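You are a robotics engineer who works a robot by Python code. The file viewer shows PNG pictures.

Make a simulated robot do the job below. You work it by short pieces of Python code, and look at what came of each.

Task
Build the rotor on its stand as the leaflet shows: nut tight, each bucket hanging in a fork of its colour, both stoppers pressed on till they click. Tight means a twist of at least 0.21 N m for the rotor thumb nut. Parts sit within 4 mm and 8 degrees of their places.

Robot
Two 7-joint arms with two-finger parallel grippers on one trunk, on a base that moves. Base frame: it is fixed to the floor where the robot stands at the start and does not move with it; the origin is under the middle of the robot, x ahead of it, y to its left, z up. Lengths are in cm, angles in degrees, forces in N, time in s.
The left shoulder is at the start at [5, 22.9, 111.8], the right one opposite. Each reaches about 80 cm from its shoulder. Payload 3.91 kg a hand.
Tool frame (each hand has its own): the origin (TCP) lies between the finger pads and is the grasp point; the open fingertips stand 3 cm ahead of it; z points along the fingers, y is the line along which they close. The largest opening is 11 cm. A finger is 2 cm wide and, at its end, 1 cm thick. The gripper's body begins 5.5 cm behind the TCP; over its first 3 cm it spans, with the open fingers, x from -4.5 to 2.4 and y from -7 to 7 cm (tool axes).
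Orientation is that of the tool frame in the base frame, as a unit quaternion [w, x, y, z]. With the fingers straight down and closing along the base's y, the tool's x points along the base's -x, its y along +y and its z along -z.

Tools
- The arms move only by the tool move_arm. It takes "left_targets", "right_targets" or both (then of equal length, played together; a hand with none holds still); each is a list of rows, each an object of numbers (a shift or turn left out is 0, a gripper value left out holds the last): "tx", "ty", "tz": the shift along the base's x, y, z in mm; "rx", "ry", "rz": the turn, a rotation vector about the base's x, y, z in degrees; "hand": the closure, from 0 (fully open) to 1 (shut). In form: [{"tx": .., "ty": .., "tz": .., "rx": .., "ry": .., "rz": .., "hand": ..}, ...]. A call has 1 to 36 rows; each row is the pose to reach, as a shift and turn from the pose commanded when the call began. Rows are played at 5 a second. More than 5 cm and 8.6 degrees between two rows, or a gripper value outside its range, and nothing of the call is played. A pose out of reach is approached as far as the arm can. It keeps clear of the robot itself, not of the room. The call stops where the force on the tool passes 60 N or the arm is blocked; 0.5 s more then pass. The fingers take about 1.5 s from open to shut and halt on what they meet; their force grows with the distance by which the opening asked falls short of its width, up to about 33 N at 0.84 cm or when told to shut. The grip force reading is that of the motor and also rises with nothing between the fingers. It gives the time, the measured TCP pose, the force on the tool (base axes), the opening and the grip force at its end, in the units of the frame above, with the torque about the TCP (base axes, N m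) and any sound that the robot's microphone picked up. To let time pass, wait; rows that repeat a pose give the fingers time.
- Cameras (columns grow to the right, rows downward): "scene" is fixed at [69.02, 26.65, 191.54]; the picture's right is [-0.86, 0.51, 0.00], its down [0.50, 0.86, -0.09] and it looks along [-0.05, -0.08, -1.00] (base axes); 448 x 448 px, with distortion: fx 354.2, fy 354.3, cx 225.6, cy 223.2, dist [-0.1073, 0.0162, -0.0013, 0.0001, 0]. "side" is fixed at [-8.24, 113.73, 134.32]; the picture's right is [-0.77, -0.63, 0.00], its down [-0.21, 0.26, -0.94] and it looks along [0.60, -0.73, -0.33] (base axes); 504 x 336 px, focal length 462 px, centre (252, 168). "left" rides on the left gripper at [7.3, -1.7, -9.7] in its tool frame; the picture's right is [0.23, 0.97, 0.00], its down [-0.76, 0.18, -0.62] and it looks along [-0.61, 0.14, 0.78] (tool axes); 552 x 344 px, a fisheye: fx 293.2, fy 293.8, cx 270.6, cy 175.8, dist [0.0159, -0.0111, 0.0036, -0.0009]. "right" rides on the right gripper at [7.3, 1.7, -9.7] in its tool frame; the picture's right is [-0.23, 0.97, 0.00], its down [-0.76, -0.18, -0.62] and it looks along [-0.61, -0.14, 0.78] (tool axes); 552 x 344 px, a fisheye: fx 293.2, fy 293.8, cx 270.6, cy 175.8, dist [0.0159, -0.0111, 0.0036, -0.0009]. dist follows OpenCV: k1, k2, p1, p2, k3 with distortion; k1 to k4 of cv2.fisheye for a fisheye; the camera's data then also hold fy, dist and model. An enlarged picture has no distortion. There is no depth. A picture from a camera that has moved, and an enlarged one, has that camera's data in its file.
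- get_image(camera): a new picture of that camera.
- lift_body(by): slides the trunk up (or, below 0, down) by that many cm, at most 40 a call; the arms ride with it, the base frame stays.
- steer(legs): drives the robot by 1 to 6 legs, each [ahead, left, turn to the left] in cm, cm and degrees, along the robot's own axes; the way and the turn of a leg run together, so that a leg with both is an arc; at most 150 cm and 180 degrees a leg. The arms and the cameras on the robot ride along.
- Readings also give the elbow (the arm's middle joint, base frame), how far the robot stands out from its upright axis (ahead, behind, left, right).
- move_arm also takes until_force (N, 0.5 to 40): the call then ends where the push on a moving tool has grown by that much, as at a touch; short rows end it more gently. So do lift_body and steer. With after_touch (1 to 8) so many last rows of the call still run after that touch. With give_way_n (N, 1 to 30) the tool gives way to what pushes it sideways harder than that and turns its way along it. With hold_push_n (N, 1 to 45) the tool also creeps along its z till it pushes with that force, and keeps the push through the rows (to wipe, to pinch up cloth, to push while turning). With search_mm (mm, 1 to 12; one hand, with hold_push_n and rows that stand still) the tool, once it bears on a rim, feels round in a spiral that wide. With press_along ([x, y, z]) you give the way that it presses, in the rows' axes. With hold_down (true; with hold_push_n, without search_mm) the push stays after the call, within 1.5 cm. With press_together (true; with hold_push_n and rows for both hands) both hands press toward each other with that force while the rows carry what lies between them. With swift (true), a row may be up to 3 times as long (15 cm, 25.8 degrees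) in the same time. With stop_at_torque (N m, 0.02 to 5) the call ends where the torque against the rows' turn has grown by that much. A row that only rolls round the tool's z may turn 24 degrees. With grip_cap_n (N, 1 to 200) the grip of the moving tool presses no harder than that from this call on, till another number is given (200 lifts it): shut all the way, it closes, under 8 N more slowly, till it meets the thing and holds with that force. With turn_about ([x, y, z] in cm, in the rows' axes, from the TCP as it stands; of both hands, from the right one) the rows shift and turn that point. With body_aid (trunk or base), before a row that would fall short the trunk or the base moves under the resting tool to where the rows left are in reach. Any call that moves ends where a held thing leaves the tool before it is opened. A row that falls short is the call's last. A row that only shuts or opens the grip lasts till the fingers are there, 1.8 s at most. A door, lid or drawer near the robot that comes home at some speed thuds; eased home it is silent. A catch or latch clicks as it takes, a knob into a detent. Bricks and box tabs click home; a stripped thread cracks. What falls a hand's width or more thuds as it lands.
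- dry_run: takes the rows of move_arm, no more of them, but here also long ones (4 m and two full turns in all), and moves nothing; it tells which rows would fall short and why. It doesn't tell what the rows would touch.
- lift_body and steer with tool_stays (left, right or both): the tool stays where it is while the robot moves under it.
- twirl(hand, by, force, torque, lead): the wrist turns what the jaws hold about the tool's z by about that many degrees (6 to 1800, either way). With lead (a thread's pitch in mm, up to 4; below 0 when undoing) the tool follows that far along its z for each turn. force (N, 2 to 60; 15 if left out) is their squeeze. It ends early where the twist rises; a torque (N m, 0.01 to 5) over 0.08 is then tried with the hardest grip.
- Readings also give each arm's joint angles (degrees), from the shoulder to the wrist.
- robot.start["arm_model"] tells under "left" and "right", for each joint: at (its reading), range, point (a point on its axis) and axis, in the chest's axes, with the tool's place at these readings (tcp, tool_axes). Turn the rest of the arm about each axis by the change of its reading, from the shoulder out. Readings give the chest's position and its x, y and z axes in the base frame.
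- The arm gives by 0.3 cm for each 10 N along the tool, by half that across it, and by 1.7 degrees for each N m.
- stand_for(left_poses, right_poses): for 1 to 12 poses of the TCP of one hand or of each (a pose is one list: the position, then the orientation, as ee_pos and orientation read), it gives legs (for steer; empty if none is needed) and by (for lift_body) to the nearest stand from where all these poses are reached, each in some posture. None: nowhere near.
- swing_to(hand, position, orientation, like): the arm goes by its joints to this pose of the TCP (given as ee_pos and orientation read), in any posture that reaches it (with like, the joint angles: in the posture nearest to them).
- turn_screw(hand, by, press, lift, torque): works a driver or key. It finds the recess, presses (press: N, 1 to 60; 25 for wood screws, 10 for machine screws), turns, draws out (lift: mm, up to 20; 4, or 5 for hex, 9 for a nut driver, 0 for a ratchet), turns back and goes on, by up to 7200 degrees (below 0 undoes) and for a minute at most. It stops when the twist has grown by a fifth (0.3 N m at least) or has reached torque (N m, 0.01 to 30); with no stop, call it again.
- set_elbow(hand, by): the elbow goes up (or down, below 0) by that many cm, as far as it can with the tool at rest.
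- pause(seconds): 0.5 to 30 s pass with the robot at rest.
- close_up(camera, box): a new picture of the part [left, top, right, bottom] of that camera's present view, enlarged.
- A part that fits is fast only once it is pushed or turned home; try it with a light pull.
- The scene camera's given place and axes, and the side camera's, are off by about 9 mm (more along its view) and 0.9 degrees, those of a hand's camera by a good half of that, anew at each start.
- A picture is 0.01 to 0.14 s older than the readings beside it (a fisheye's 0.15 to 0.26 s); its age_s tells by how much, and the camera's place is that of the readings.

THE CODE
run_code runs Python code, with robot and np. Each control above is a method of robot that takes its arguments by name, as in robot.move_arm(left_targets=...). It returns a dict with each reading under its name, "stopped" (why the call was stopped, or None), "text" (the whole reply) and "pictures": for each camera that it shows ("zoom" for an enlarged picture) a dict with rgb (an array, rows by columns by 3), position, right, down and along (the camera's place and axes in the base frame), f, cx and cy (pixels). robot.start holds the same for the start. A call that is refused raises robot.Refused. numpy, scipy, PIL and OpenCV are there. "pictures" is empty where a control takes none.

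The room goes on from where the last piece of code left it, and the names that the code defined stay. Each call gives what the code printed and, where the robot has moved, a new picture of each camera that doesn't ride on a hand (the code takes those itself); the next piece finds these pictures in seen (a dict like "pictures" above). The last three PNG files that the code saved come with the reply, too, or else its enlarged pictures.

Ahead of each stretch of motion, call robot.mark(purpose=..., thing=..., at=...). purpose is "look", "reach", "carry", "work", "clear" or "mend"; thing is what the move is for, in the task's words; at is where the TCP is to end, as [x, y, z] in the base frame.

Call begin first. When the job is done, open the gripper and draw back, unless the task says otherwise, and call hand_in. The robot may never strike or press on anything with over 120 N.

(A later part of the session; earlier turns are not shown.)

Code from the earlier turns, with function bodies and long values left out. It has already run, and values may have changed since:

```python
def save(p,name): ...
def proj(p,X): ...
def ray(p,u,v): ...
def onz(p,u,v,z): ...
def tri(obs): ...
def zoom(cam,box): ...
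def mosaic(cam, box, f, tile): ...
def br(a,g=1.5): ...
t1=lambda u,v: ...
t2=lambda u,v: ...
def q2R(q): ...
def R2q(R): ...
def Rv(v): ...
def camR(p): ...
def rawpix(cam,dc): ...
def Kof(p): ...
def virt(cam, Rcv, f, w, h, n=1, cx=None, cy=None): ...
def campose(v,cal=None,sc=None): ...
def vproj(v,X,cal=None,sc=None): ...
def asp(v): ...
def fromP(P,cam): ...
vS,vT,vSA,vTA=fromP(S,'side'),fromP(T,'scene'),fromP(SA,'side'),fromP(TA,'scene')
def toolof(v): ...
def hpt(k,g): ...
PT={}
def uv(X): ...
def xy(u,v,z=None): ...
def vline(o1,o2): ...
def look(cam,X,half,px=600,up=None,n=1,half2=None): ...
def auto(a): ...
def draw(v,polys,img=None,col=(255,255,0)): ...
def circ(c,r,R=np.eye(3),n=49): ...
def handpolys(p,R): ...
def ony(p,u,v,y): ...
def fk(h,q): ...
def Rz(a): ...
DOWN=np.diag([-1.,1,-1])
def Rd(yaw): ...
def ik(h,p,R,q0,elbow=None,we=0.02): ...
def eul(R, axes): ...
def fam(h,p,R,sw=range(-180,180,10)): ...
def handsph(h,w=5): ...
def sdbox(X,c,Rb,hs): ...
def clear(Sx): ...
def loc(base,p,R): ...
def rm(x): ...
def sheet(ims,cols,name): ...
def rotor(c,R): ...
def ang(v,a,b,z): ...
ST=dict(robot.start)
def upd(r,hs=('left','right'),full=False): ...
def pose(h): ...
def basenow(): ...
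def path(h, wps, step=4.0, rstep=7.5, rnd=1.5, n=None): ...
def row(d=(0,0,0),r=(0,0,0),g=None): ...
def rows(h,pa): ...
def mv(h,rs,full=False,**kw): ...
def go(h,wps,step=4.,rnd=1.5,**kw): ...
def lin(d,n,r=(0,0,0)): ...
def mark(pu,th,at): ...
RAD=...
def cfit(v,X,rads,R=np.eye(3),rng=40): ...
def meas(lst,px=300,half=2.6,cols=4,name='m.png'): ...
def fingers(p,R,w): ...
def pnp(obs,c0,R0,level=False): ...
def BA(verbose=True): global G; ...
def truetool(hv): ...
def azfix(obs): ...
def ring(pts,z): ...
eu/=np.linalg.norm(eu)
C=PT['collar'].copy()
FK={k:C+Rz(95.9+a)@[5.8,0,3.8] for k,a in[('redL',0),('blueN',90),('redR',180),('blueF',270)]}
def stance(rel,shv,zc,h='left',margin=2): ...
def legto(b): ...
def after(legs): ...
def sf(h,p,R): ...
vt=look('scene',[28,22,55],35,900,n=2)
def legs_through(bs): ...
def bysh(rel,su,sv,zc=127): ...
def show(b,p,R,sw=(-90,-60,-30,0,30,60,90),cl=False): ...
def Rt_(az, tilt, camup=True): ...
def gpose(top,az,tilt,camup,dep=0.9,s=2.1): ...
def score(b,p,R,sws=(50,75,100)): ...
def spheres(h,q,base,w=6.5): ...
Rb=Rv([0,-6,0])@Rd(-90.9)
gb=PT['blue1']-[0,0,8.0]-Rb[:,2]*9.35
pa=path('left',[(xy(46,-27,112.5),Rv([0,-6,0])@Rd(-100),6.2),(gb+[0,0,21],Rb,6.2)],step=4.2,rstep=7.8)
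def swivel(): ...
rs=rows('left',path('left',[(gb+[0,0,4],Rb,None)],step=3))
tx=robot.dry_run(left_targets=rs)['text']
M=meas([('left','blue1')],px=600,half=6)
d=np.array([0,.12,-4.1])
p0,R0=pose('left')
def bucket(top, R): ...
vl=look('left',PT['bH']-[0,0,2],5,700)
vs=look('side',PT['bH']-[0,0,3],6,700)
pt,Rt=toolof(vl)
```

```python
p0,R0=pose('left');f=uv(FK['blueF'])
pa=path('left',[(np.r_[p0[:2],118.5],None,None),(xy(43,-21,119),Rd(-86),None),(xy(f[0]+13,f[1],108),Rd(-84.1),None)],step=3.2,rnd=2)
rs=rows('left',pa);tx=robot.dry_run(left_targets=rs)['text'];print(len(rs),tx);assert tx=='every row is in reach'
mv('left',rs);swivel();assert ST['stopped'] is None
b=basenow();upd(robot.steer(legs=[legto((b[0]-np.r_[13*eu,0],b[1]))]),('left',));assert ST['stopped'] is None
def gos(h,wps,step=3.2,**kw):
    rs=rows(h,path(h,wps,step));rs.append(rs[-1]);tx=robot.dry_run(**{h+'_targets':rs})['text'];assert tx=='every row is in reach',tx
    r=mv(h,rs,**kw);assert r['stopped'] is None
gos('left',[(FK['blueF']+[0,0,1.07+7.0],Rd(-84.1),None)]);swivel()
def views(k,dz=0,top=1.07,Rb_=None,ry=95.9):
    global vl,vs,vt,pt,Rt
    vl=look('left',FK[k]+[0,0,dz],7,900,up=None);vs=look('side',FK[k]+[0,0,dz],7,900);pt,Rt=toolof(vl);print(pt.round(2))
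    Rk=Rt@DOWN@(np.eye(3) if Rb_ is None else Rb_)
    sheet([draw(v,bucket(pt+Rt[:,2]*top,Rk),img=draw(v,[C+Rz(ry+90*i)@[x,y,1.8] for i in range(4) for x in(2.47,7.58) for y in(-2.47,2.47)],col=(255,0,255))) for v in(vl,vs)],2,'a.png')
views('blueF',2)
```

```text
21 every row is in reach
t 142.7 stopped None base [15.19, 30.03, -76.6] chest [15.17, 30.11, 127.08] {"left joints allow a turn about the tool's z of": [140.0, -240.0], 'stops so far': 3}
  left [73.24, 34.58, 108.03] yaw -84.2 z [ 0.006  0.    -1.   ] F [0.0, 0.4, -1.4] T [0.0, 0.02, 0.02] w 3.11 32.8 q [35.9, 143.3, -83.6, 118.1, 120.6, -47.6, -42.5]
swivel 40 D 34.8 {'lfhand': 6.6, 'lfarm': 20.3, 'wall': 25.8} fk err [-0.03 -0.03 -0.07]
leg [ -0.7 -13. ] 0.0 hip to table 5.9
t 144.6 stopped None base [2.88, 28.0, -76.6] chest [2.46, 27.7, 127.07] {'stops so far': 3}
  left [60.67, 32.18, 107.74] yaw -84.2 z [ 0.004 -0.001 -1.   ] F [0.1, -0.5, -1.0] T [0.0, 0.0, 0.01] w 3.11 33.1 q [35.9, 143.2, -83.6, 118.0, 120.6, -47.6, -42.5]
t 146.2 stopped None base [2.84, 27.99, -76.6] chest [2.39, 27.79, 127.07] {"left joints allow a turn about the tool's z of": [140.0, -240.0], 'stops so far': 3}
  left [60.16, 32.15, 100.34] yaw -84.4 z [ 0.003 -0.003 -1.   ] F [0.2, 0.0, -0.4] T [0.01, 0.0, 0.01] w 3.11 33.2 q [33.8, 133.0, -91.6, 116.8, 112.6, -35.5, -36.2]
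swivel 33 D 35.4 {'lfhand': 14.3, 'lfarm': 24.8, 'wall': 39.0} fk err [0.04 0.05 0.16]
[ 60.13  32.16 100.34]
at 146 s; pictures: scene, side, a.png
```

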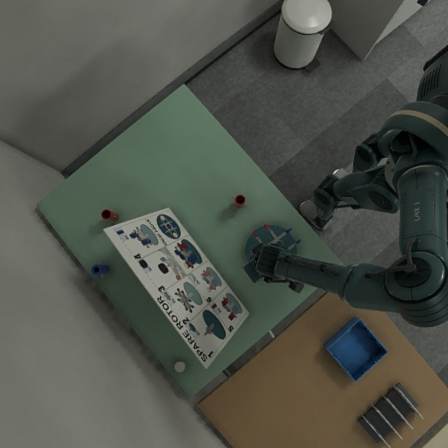

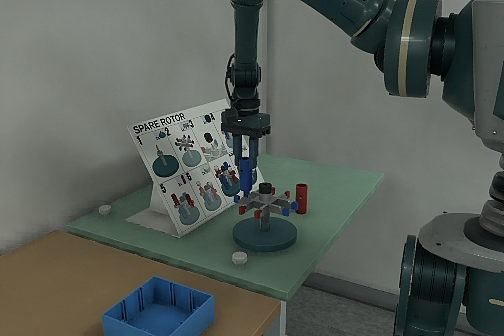

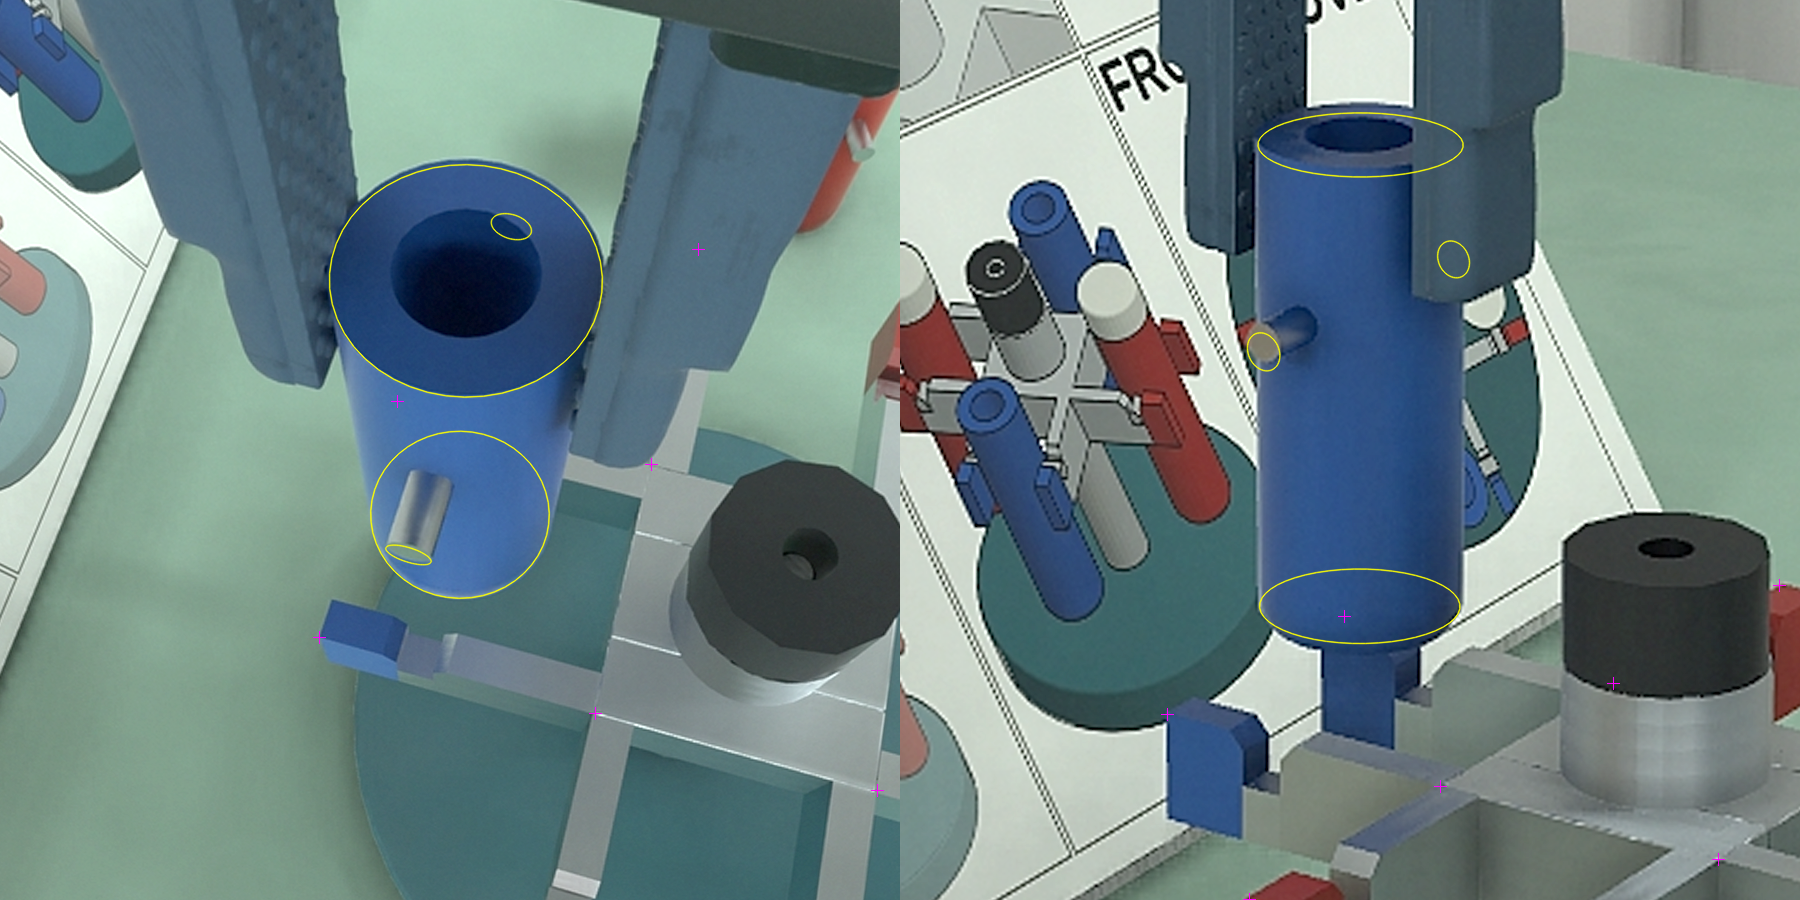

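```python
def lower(h,dxy,dz,r=(0,0,0),f=2.5,extra=.3):
    zs=list(np.arange(.5,dz-1.2,.5))+list(dz-np.array([1.1,.85,.6,.4,.22,.1,0]))+list(dz+np.arange(.1,extra+.01,.1))
    return mv(h,[row(np.r_[np.array(dxy)*min(1,(i+1)/2),-z],np.array(r)*min(1,(i+1)/2)) for i,z in enumerate(zs)],until_force=f)
lower('left',(.13,.03),7.2)
views('blueF',-1)
```

```text
t 150.2 stopped stopped in row 17 (left hand): the force on the tool changed by as much as was asked; the commanded pose now lies on the row's line, as far along as the tool got base [2.84, 27.99, -76.6] chest [2.39, 27.79, 127.07] {"left joints allow a turn about the tool's z of": [140.0, -240.0], 'stops so far': 3, 'stopped in row 17 (left hand)': "the force on the tool changed by as much as was asked; the commanded pose now lies on the row's line, as far along as the tool got"}
  left [60.2, 32.29, 93.59] yaw -84.4 z [ 0.003 -0.003 -1.   ] F [1.3, -0.3, -1.5] T [-0.02, -0.05, 0.05] w 3.11 33.1 q [31.3, 121.7, -97.6, 111.8, 106.3, -25.7, -30.2]
[60.32 32.36 93.67]
at 150 s; pictures: scene, side, a.png
```

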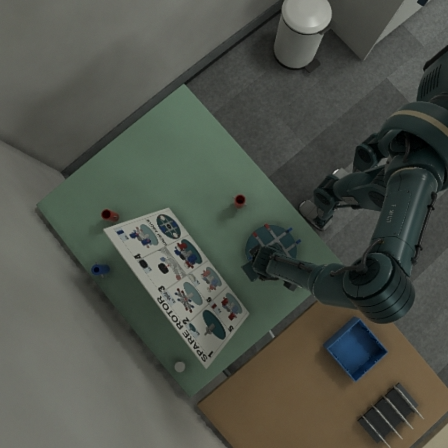

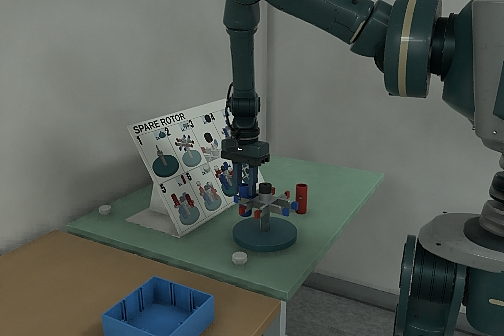

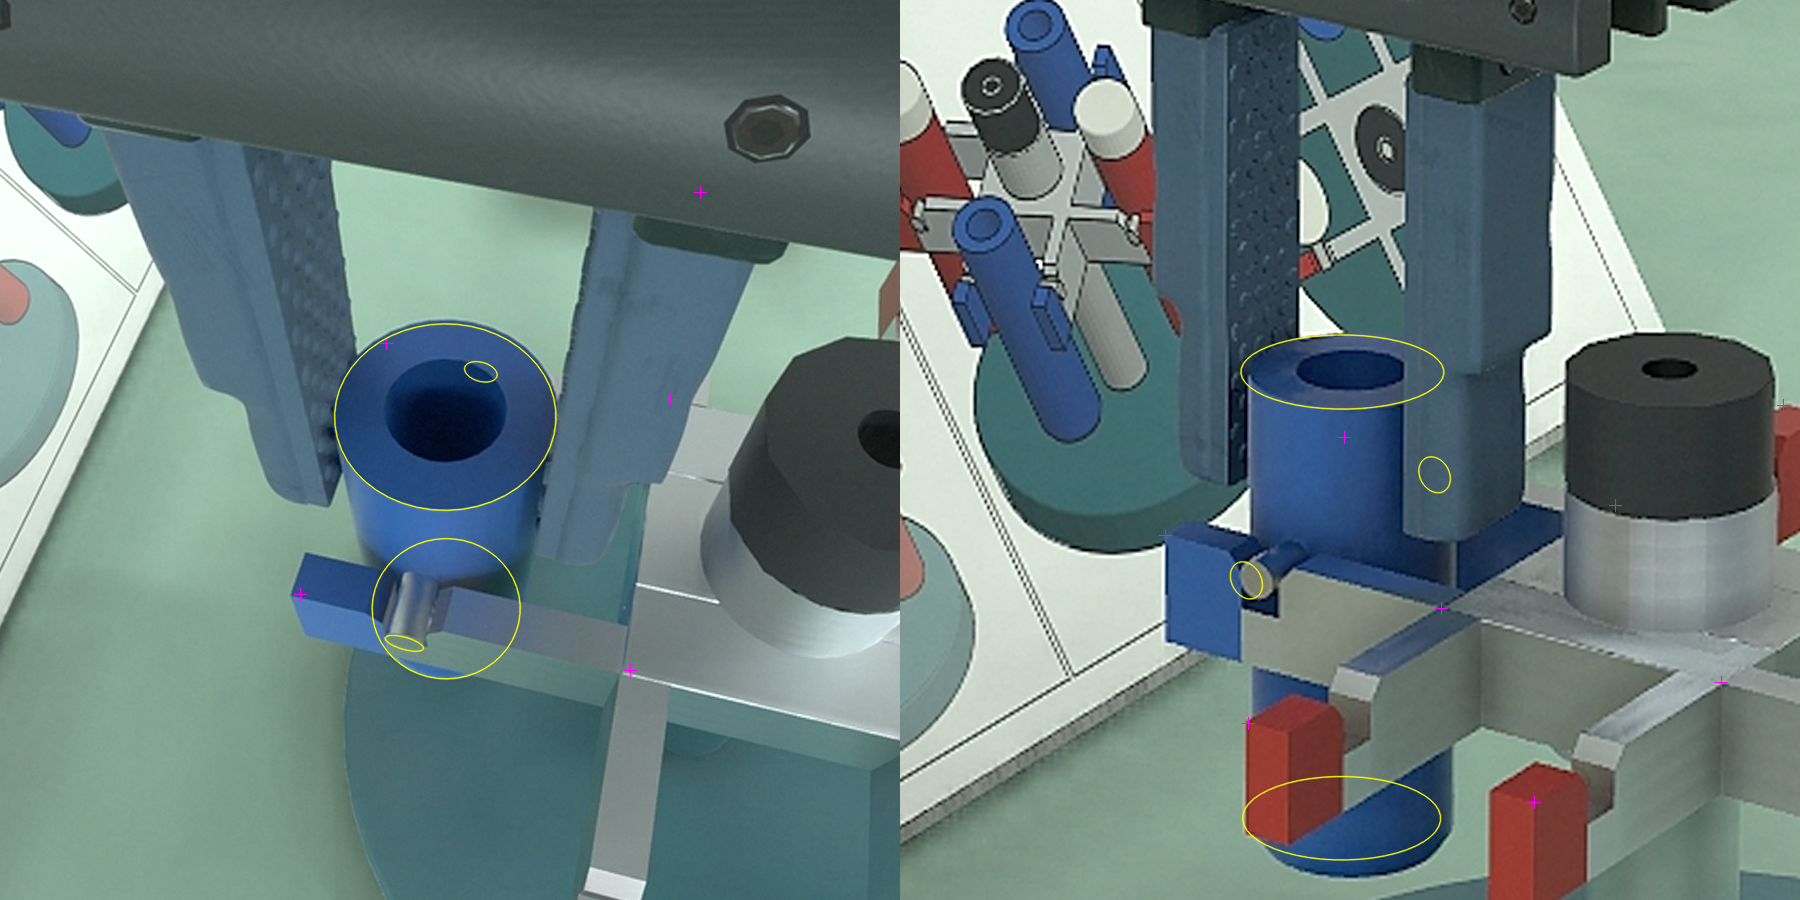

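```python
mv('left',[row((.06,0,-z)) for z in(.1,.2,.3,.38,.46,.52)],until_force=3.5)
vl=look('left',FK['blueF']-[0,0,2.4],4,600);vs=look('side',FK['blueF']-[0,0,2.4],4,600);sheet([vl,vs],2,'a.png')
```

```text
t 152.2 stopped stopped in row 6 (left hand): the force on the tool changed by as much as was asked; the commanded pose now lies on the row's line, as far along as the tool got base [2.84, 27.99, -76.6] chest [2.38, 27.79, 127.07] {"left joints allow a turn about the tool's z of": [140.0, -240.0], 'stops so far': 3, 'stopped in row 6 (left hand)': "the force on the tool changed by as much as was asked; the commanded pose now lies on the row's line, as far along as the tool got"}
  left [60.25, 32.3, 93.29] yaw -84.3 z [-0.003 -0.    -1.   ] F [0.1, 0.8, 0.9] T [-0.03, 0.01, -0.03] w 3.11 32.7 q [31.5, 120.9, -97.8, 111.0, 106.7, -26.0, -30.5]
at 152 s; pictures: scene, side, a.png
```

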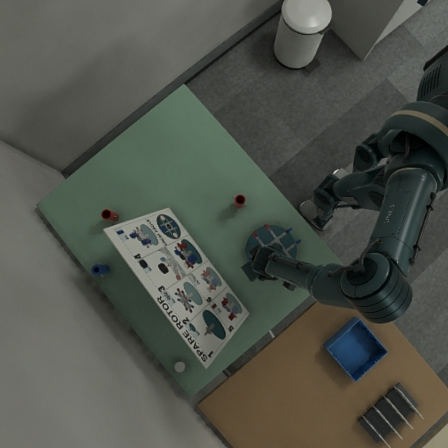

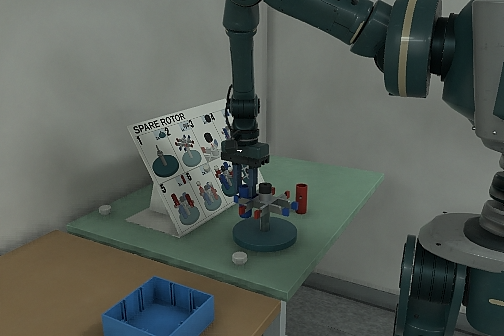

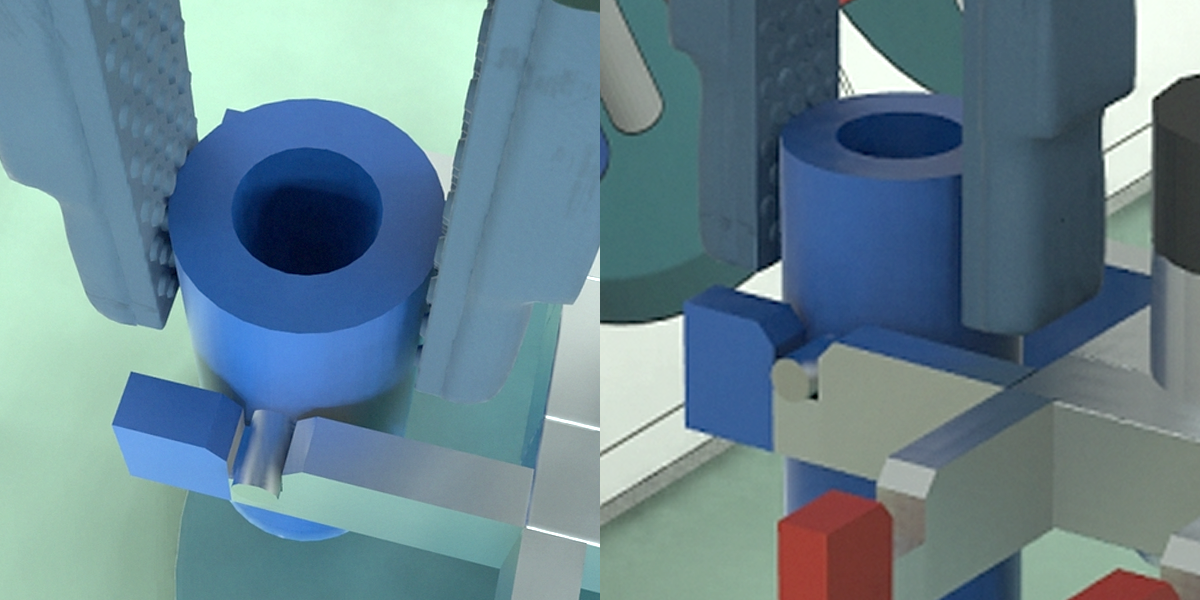

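```python
print('cabinet',uv(onz(asp(vTA),1125,205,0)),'bin',uv(onz(asp(vTA),990,215,0)))
p0,R0=pose('left');mark('clear','blue bucket',p0+[0,0,6])
rs=rows('left',path('left',[(p0+[0,0,5],None,None),(xy(31,-19,111.5),Rv([0,-4,0])@Rd(-90),None)],step=3.5))
for x in rs[4:]: x['hand']=1-6.5/11
rs=[row(g=1-4.3/11)]+rs;tx=robot.dry_run(left_targets=rs)['text'];assert tx=='every row is in reach',tx
mv('left',rs);swivel()
Rb=Rz(-4.2)@Rv([0,-8,0])@Rd(-90);gb=PT['blue2']-[0,0,8.0]-Rb[:,2]*9.3
mark('reach','blue bucket',gb)
b=basenow();upd(robot.steer(legs=[legto((xy(-24.9,-38,127),b[1]))]),('left',))
b=basenow();sh=b[0]+Rz(b[1])@[5,22.9,0];print(uv(b[0]),uv(sh),np.linalg.norm(gb-19*Rb[:,2]-sh));show(b,gb,Rb,sw=(15,30,60),cl=True)
vs=look('side',C+[0,0,1],10,800);sheet([vs],1,'a.png')
```

```text
cabinet [-106.58766233  -70.52356076    0.        ] bin [-85.54249827 -85.75700632   0.        ]
t 155.0 stopped None base [2.84, 27.99, -76.6] chest [2.38, 27.79, 127.07] {"left joints allow a turn about the tool's z of": [120.0, -250.0], 'stops so far': 3}
  left [70.64, 33.83, 111.53] yaw -89.8 z [ 0.069 -0.001 -0.998] F [0.0, 0.9, 0.2] T [-0.01, 0.03, -0.02] w 6.52 0.1 q [40.9, 135.8, -79.9, 95.2, 122.1, -59.7, -57.9]
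swivel 48 D 44.1 {'lfhand': 10.7, 'lfarm': 25.5, 'wall': 28.8} fk err [0.05 0.2  0.04]
leg [25.6 11.1] 0.0 hip to table 6.4
t 157.3 stopped None base [18.5, 5.77, -76.4] chest [18.88, 5.31, 127.08] {'stops so far': 3}
  left [87.19, 11.78, 111.49] yaw -89.5 z [ 0.071  0.    -0.998] F [0.3, 0.0, 0.2] T [-0.01, 0.01, 0.03] w 6.52 0.0 q [40.8, 135.8, -79.9, 95.1, 122.0, -59.7, -57.9]
[-25.14118149 -38.079346   127.08      ] [ -1.99962869 -41.80473642 127.08      ] 60.05505587127225
     15 [45.0, 83.0, -121.0, 29.0, 164.0, -49.0, -95.0] {'lfhand': 5.6, 'lfarm': 2.9, 'wall': 3.0}
     30 [13.0, 84.0, -74.0, 29.0, 147.0, -51.0, -91.0] {'lfhand': 5.6, 'lfarm': 2.8, 'wall': 3.0}
     60 [-20.0, 78.0, -13.0, 29.0, 114.0, -57.0, -85.0] {'lfhand': 5.6, 'lfarm': 2.1, 'wall': 3.0}
at 157 s; pictures: scene, side, a.png
```

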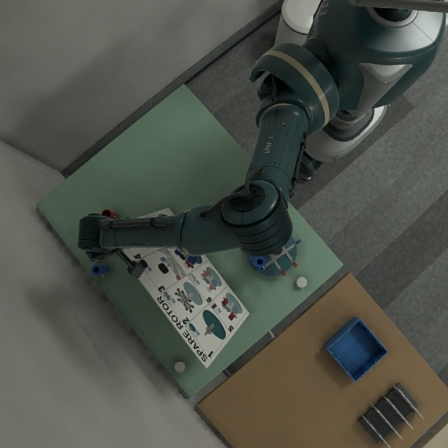

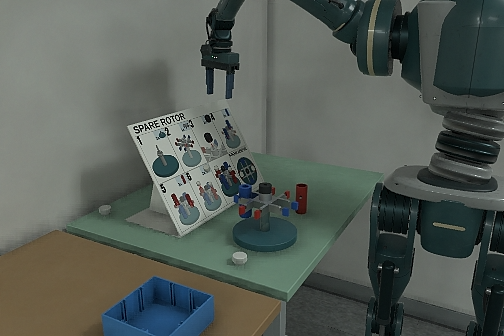

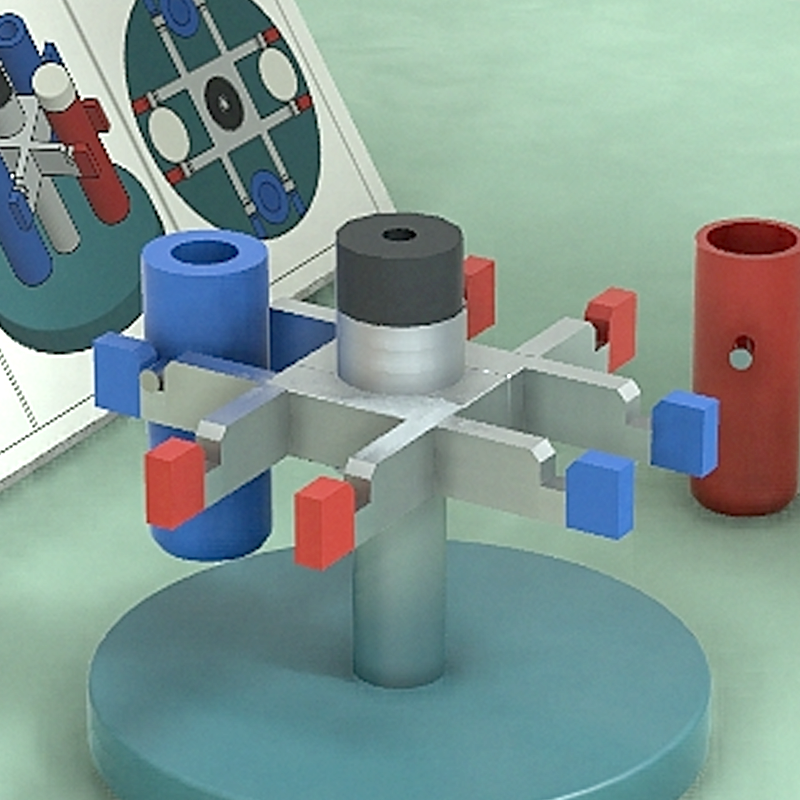

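```python
gos('left',[(gb+[0,0,23],Rb,None),(gb+[0,0,4],Rb,None)]);swivel()
M=meas([('left','blue2')],px=600,half=6);pt,Rt=toolof(M[0][1]);print(pt,gb)
X=onz(asp(M[0][1]),*M[0][2],87.94-.13);print(X-PT['blue2'])
```

```text
t 160.5 stopped None base [18.53, 5.73, -76.4] chest [18.86, 5.28, 127.08] {"left joints allow a turn about the tool's z of": [80.0, -260.0], 'stops so far': 3}
  left [101.54, 10.73, 93.12] yaw -94.2 z [ 0.132 -0.011 -0.991] F [-0.5, 0.0, 0.4] T [0.0, 0.03, 0.01] w 6.52 0.1 q [42.9, 91.9, -102.9, 38.4, 143.9, -51.0, -87.7]
swivel 31 D 58.9 {'lfhand': 5.5, 'lfarm': 6.3, 'wall': 3.1} fk err [ 0.    0.03 -0.01]
0 left blue2 [-5.   0.6]
[101.6414064   10.64161686  93.10916754] [101.66143646  10.64122351  89.14949304]
[ 0.11645933 -0.00412671 -0.13      ]
at 160 s; pictures: scene, side, m.png
```

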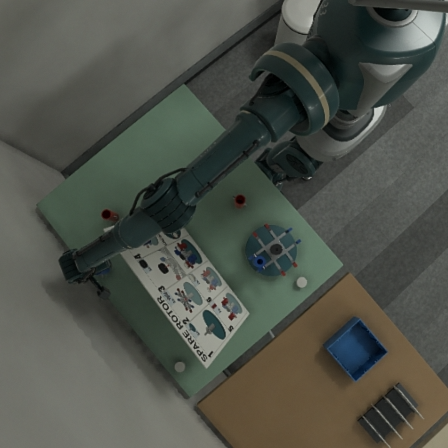

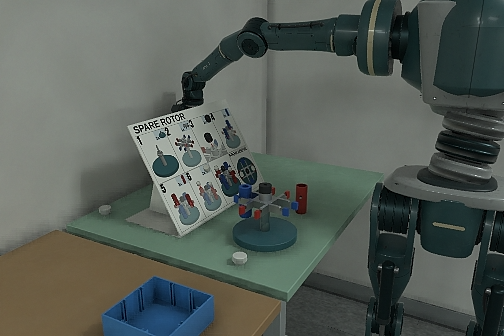

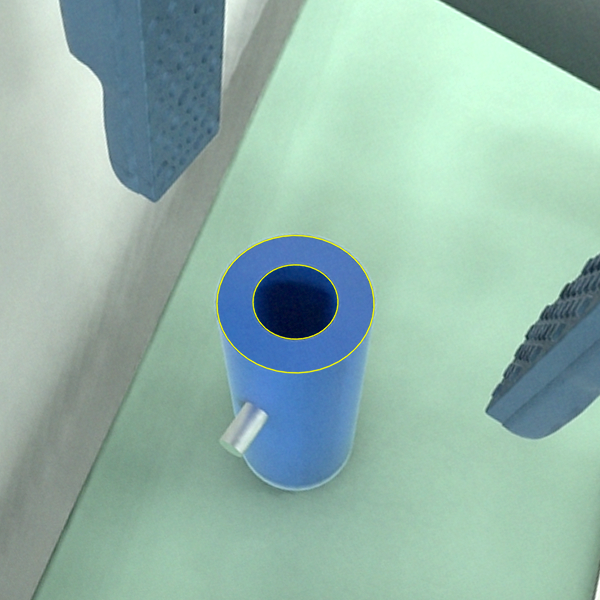

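```python
d=np.array([.08,0,-3.95])
rs=[row(d*s) for s in(.2,.5,.8,1)]+[row(d,g=1),row(d,g=1)];tx=robot.dry_run(left_targets=rs)['text'];assert tx=='every row is in reach',tx
mv('left',rs);swivel()
assert 2.8<ST['left_grip_width']<3.3 and ST['stopped'] is None
p0,R0=pose('left')
vl=look('left',p0+R0[:,2]*3,5,700);pt,Rt=toolof(vl)
sheet([draw(vl,bucket(pt+Rt[:,2]*1.07,Rt@DOWN))],1,'a.png')
```

```text
t 162.7 stopped None base [18.53, 5.73, -76.4] chest [18.87, 5.28, 127.08] {'left_mean force': [0.4, 0.01, -0.02], 'right_mean force': [0.02, 0.37, -0.21], "left joints allow a turn about the tool's z of": [80.0, -260.0], 'stops so far': 3}
  left [101.73, 10.56, 89.15] yaw -94.3 z [ 0.138 -0.011 -0.99 ] F [1.2, 0.1, 0.1] T [-0.02, 0.0, 0.02] w 3.15 33.2 q [35.0, 83.4, -106.5, 28.1, 158.8, -50.3, -94.4]
swivel 20 D 60.1 {'lfhand': 5.7, 'lfarm': 2.9, 'wall': 2.9} fk err [-0.02  0.11  0.06]
at 163 s; pictures: scene, side, a.png
```

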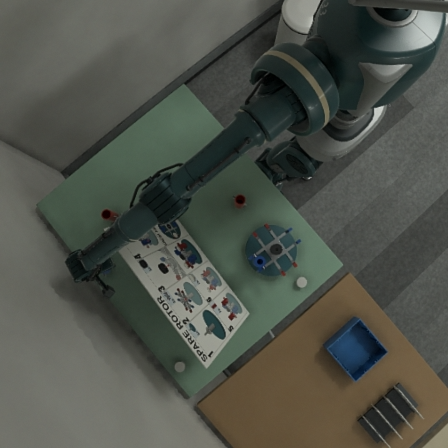

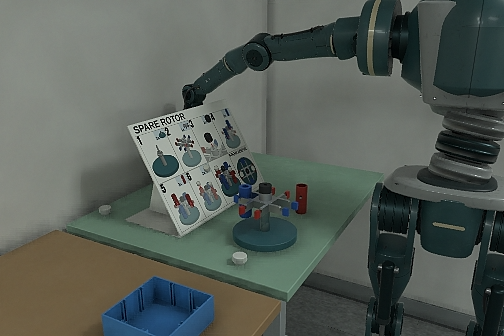

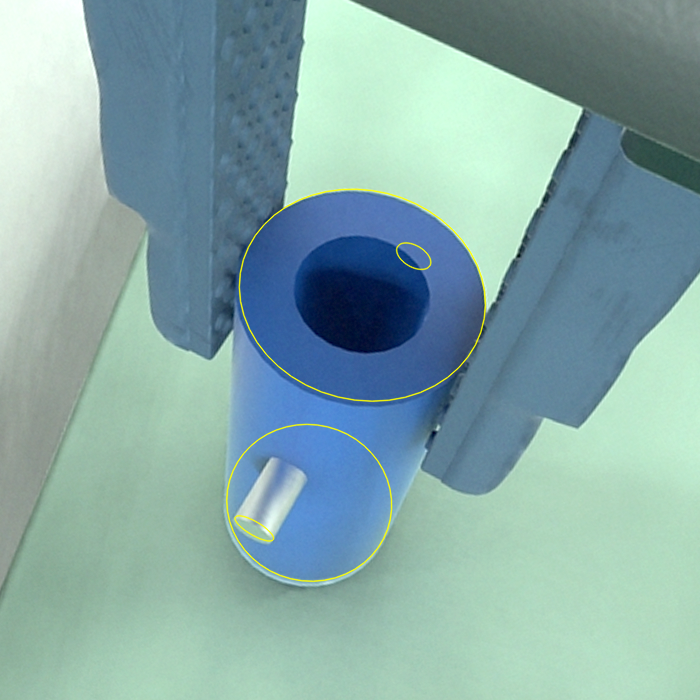

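```python
mark('carry','blue bucket',FK['blueN']+[0,0,1.1])
p0,R0=pose('left')
pa=path('left',[(np.r_[p0[:2],118.5],None,None),(xy(42,-46,119),Rd(-86),None),(xy(35,-44,110),Rd(-84.1),None)],step=3.2,rnd=2)
rs=[row((0,0,.2))]+rows('left',pa);tx=robot.dry_run(left_targets=rs)['text'];print(len(rs),tx);assert tx=='every row is in reach'
mv('left',rs);swivel();assert ST['stopped'] is None
b=basenow();d=FK['blueN']-pose('left')[0];d[2]=0
upd(robot.steer(legs=[legto((b[0]+d,b[1]))]),('left',));assert ST['stopped'] is None
gos('left',[(FK['blueN']+[0,0,1.07+7.0],Rd(-84.1),None)]);swivel()
views('blueN',2)
```

```text
22 every row is in reach
t 167.4 stopped None base [18.53, 5.73, -76.4] chest [18.88, 5.29, 127.05] {"left joints allow a turn about the tool's z of": [130.0, -240.0], 'stops so far': 3}
  left [78.96, 10.27, 110.28] yaw -84.2 z [-0.003 -0.003 -1.   ] F [0.1, 0.5, -0.3] T [0.0, -0.02, -0.03] w 3.15 33.1 q [43.3, 142.8, -81.3, 112.8, 118.7, -58.0, -43.2]
swivel 48 D 37.1 {'lfhand': 5.5, 'lfarm': 21.2, 'wall': 24.4} fk err [ 0.08  0.03 -0.01]
leg [-27.2 -24.5] 0.0 hip to table 6.7
t 170.0 stopped None base [-11.21, 25.61, -76.4] chest [-11.54, 25.84, 127.07] {'stops so far': 3}
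  left [48.78, 30.88, 110.41] yaw -84.2 z [ 0.001 -0.001 -1.   ] F [-0.1, -0.1, -1.3] T [-0.05, 0.01, -0.01] w 3.15 33.1 q [43.3, 142.8, -81.3, 112.8, 118.7, -57.9, -43.2]
t 172.4 stopped None base [-11.66, 25.74, -76.6] chest [-11.18, 25.83, 126.96] {"left joints allow a turn about the tool's z of": [140.0, -250.0], 'stops so far': 3}
  left [48.79, 30.9, 100.21] yaw -84.2 z [ 0.001 -0.001 -1.   ] F [0.2, -0.2, -1.4] T [0.0, 0.01, 0.0] w 3.15 32.8 q [43.5, 131.3, -94.7, 111.2, 109.8, -42.9, -37.8]
swivel 41 D 37.8 {'lfhand': 24.0, 'lfarm': 34.4, 'wall': 50.3} fk err [ 0.09  0.15 -0.11]
[ 48.8   30.88 100.09]
at 172 s; pictures: scene, side, a.png
```

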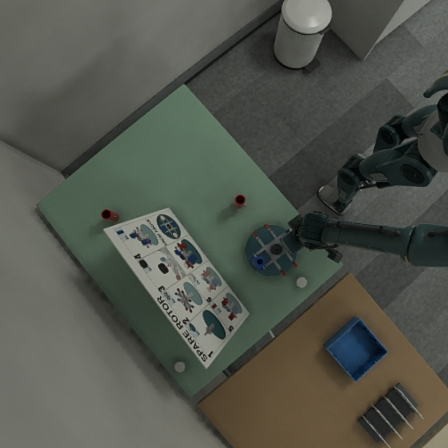

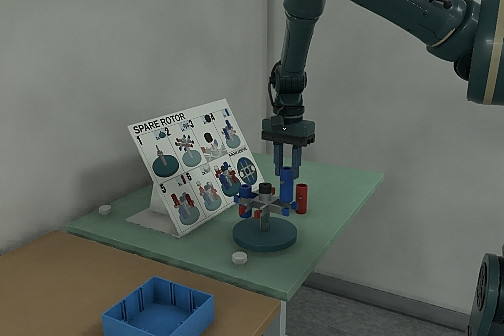

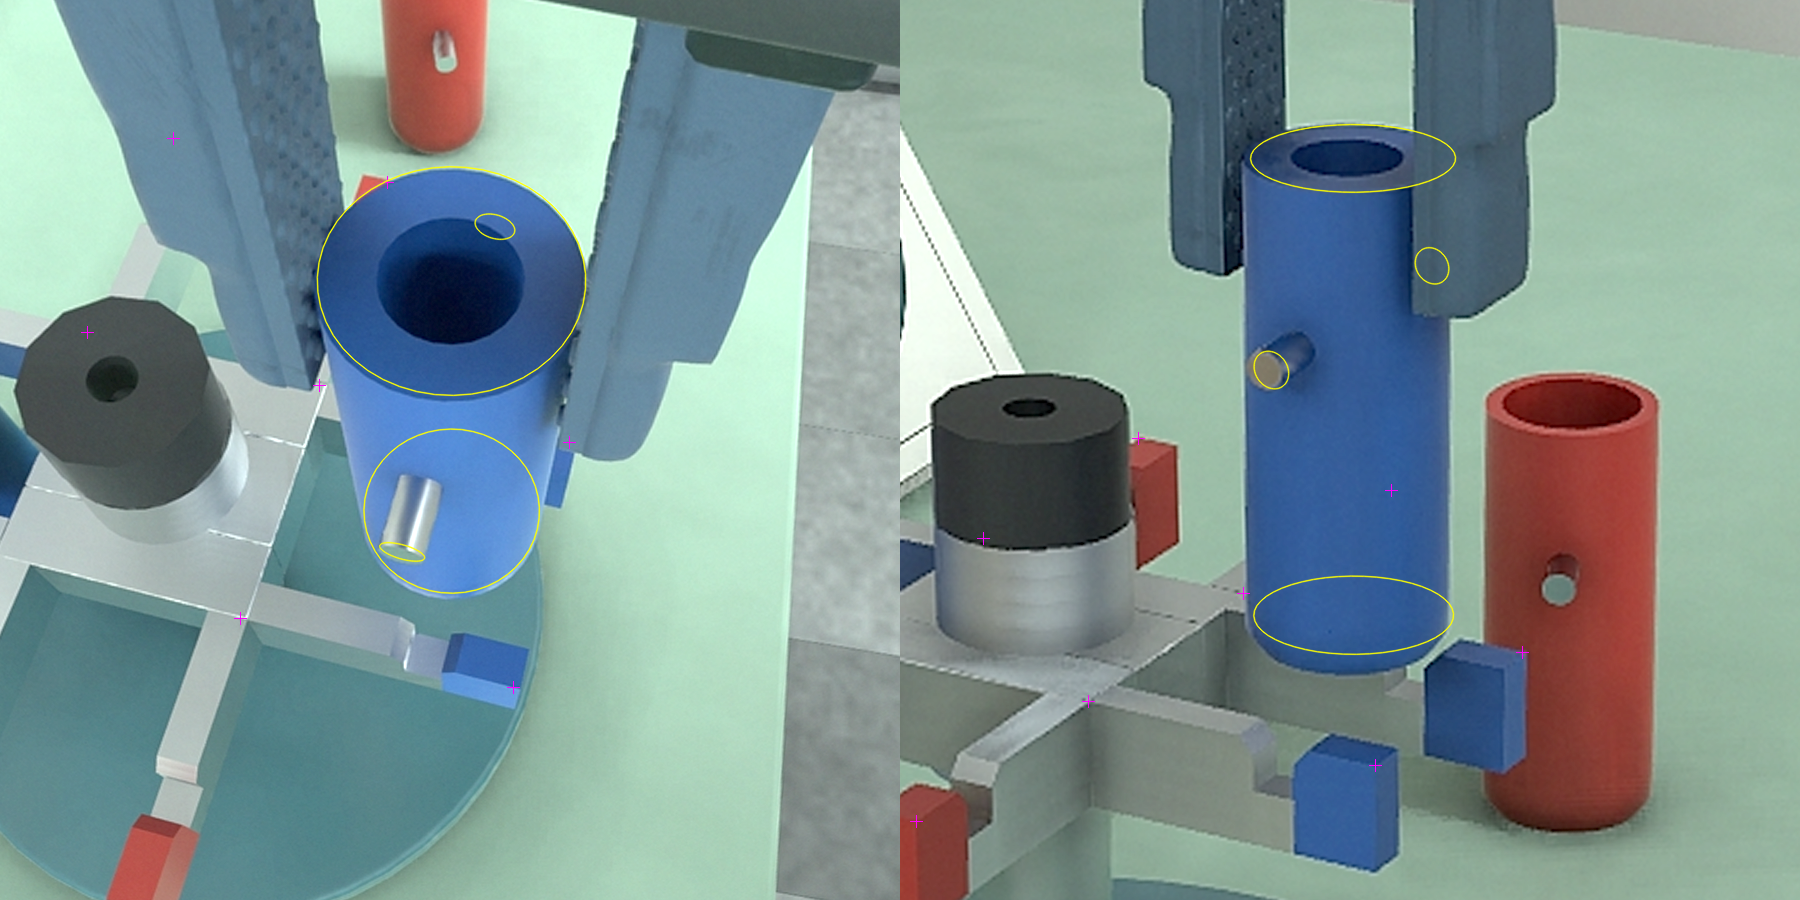

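```python
lower('left',(-.18,.07),6.8,f=3.5)
vl=look('left',FK['blueN']-[0,0,2.4],4,600);vs=look('side',FK['blueN']-[0,0,2.4],4,600);sheet([vl,draw(vs,[circ(FK['blueN'],1.57)])],2,'a.png')
```

```text
t 177.1 stopped stopped in row 21 (left hand): the force on the tool changed by as much as was asked; the commanded pose now lies on the row's line, as far along as the tool got base [-11.66, 25.74, -76.6] chest [-11.2, 25.83, 126.95] {"left joints allow a turn about the tool's z of": [140.0, -250.0], 'stops so far': 3, 'stopped in row 21 (left hand)': "the force on the tool changed by as much as was asked; the commanded pose now lies on the row's line, as far along as the tool got"}
  left [48.76, 30.95, 93.31] yaw -84.2 z [ 0.  0. -1.] F [0.2, -0.1, 0.2] T [0.0, 0.03, -0.01] w 3.15 32.9 q [43.2, 121.3, -103.2, 106.7, 105.5, -32.9, -34.0]
at 177 s; pictures: scene, side, a.png
```

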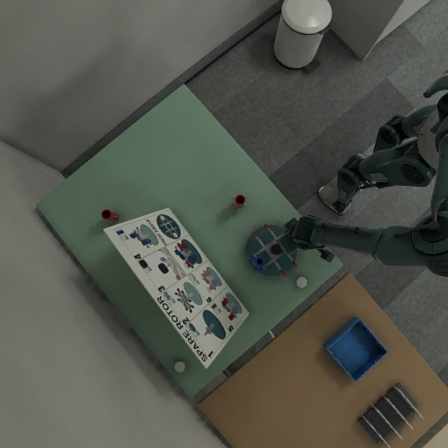

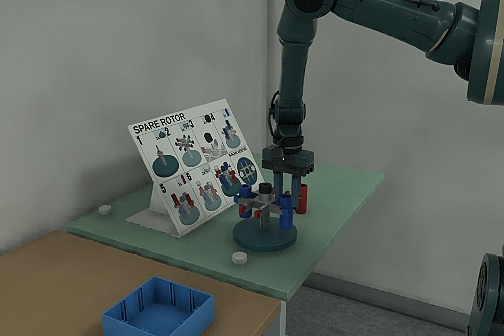

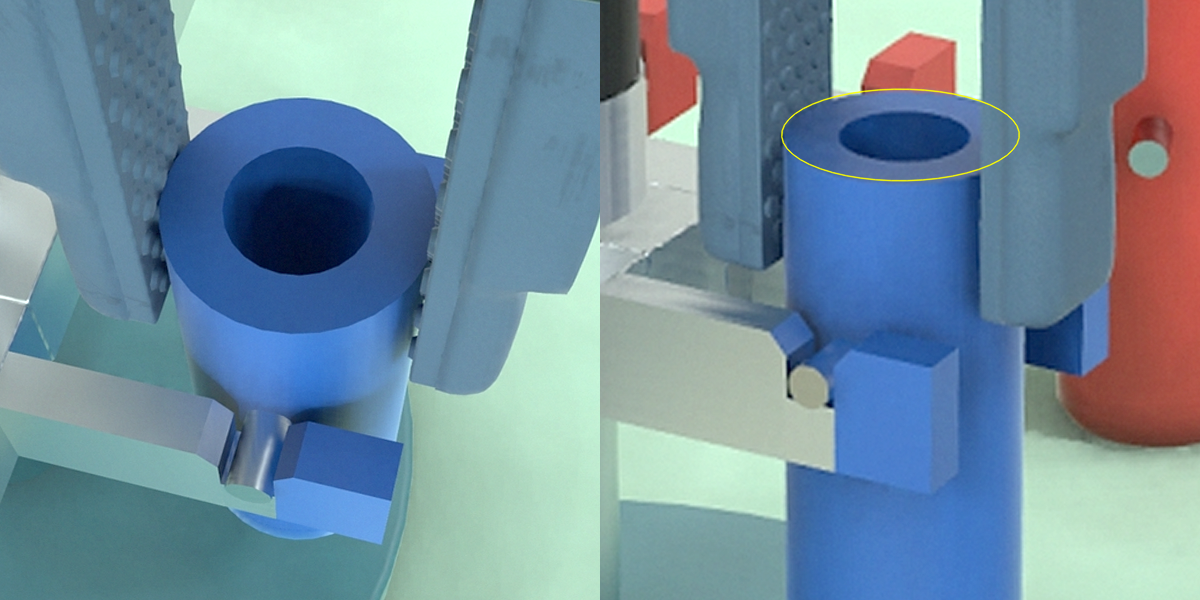

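```python
p0,R0=pose('left');mark('clear','blue bucket',p0+[0,0,6])
mv('left',[row(g=1-4.6/11)])
gb=PT['red1']+[0,0,1.12];mark('reach','red bucket',gb)
gos('left',[(p0+[0,0,5.5],None,None),(gb+[-.8,2,8.5],Rd(-63),5.2),(gb+[0,0,3.5],Rd(-62.1),None)]);swivel()
M=meas([('left','red1')],px=600,half=5);pt,Rt=toolof(M[0][1]);print(pt,gb)
X=onz(asp(M[0][1]),*M[0][2],87.94);print(X-pt)
vs=look('side',PT['red1']+[0,0,2],5,600);sheet([draw(vs,fingers(pt,Rt,5.2))],1,'a.png')
```

```text
t 178.1 stopped None base [-11.66, 25.74, -76.6] chest [-11.19, 25.83, 126.96] {'left_mean force': [-0.04, 0.09, -0.19], 'right_mean force': [0.25, 0.11, -0.09], "left joints allow a turn about the tool's z of": [140.0, -250.0], 'stops so far': 3}
  left [48.76, 30.95, 93.3] yaw -84.2 z [ 0.  0. -1.] F [0.3, 0.0, 0.5] T [0.01, 0.01, 0.02] w 4.57 0.1 q [43.2, 121.3, -103.2, 106.7, 105.5, -32.9, -34.0]
t 180.9 stopped None base [-11.66, 25.74, -76.6] chest [-11.19, 25.83, 126.96] {"left joints allow a turn about the tool's z of": [170.0, -170.0], 'stops so far': 3}
  left [55.68, 13.74, 92.59] yaw -62.3 z [ 0.  0. -1.] F [0.3, 0.1, 0.0] T [0.01, 0.0, -0.01] w 5.23 0.1 q [35.0, 97.3, -72.7, 84.8, 101.3, -53.6, -0.9]
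swivel 57 D 47.7 {'lfhand': 16.5, 'lfarm': 26.5, 'wall': 46.7} fk err [-0.02  0.1  -0.09]
0 left red1 [-8.8  1.8]
[55.63384023 13.85562432 92.47756206] [55.64659648 13.71927597 89.06069011]
[ 0.10056506 -0.01443408 -4.53756206]
at 181 s; pictures: scene, side, m.png, a.png
```

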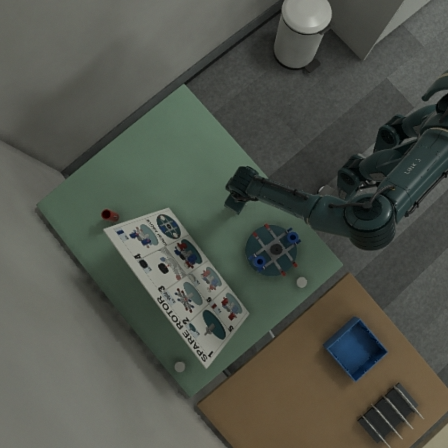

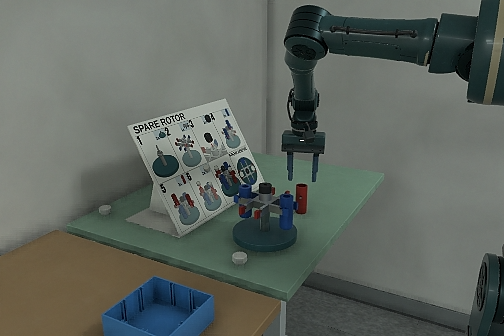

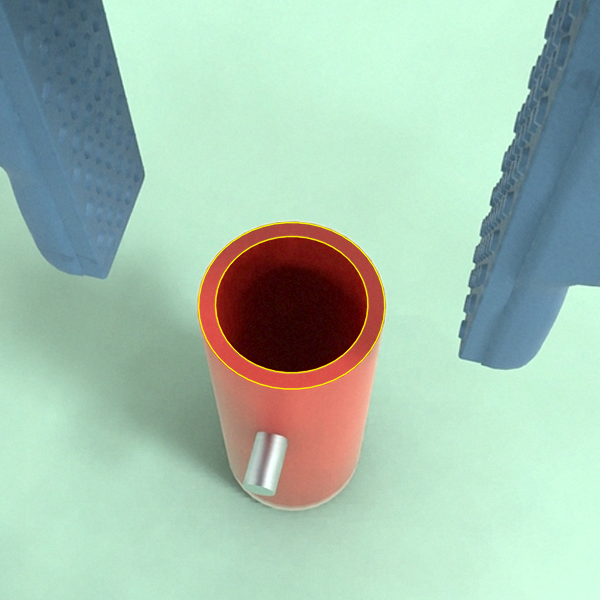

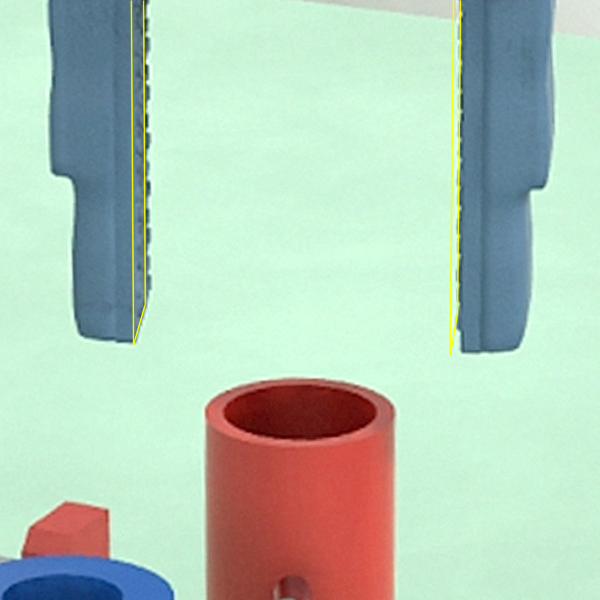

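```python
FK={k:C+Rz(95.9+a)@[5.83,0,3.8] for k,a in[('redL',0),('blueN',90),('redR',180),('blueF',270)]}
d=np.array([.1,0,-3.45])
mv('left',[row(d*s,(0,0,.2)) for s in(.2,.5,.8,1)]+[row(d,(0,0,.2),g=1),row(d,(0,0,.2),g=1)])
assert 2.8<ST['left_grip_width']<3.3 and ST['stopped'] is None
mark('carry','red bucket',FK['redR']+[0,0,1.1])
p0,R0=pose('left');hv_=FK['redR']+[0,0,1.1+7]
pa=path('left',[(p0+[0,0,2],None,None),(p0+[0,2,11.5],Rd(-32),None),(hv_,Rd(5.9),None)],step=2.8)
rs=[row((0,0,.2))]+rows('left',pa);rs.append(rs[-1]);tx=robot.dry_run(left_targets=rs)['text'];assert tx=='every row is in reach',tx
mv('left',rs);swivel()
views('redR',2,top=1.1)
```

```text
t 183.0 stopped None base [-11.66, 25.74, -76.6] chest [-11.19, 25.83, 126.96] {'left_mean force': [-0.24, 0.19, -0.28], 'right_mean force': [-0.34, -0.05, 0.36], "left joints allow a turn about the tool's z of": [170.0, -170.0], 'stops so far': 3}
  left [55.65, 13.78, 89.19] yaw -61.6 z [ 0.003  0.001 -1.   ] F [0.4, 0.5, -0.3] T [0.01, 0.0, 0.0] w 3.09 33.2 q [33.2, 93.1, -74.4, 81.0, 101.0, -50.1, -1.0]
t 186.5 stopped None base [-11.66, 25.74, -76.6] chest [-11.18, 25.83, 127.0] {"left joints allow a turn about the tool's z of": [220.0, -150.0], 'stops so far': 3}
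  left [55.19, 25.66, 100.08] yaw 5.7 z [-0.004 -0.006 -1.   ] F [0.1, 0.2, -0.6] T [0.0, -0.03, -0.01] w 3.09 33.0 q [37.4, 120.0, -83.5, 96.2, 116.2, -49.0, 49.8]
swivel 44 D 43.7 {'lfhand': 22.3, 'lfarm': 29.6, 'wall': 46.0} fk err [0.02 0.04 0.04]
[ 55.24  25.65 100.25]
at 186 s; pictures: scene, side, a.png
```

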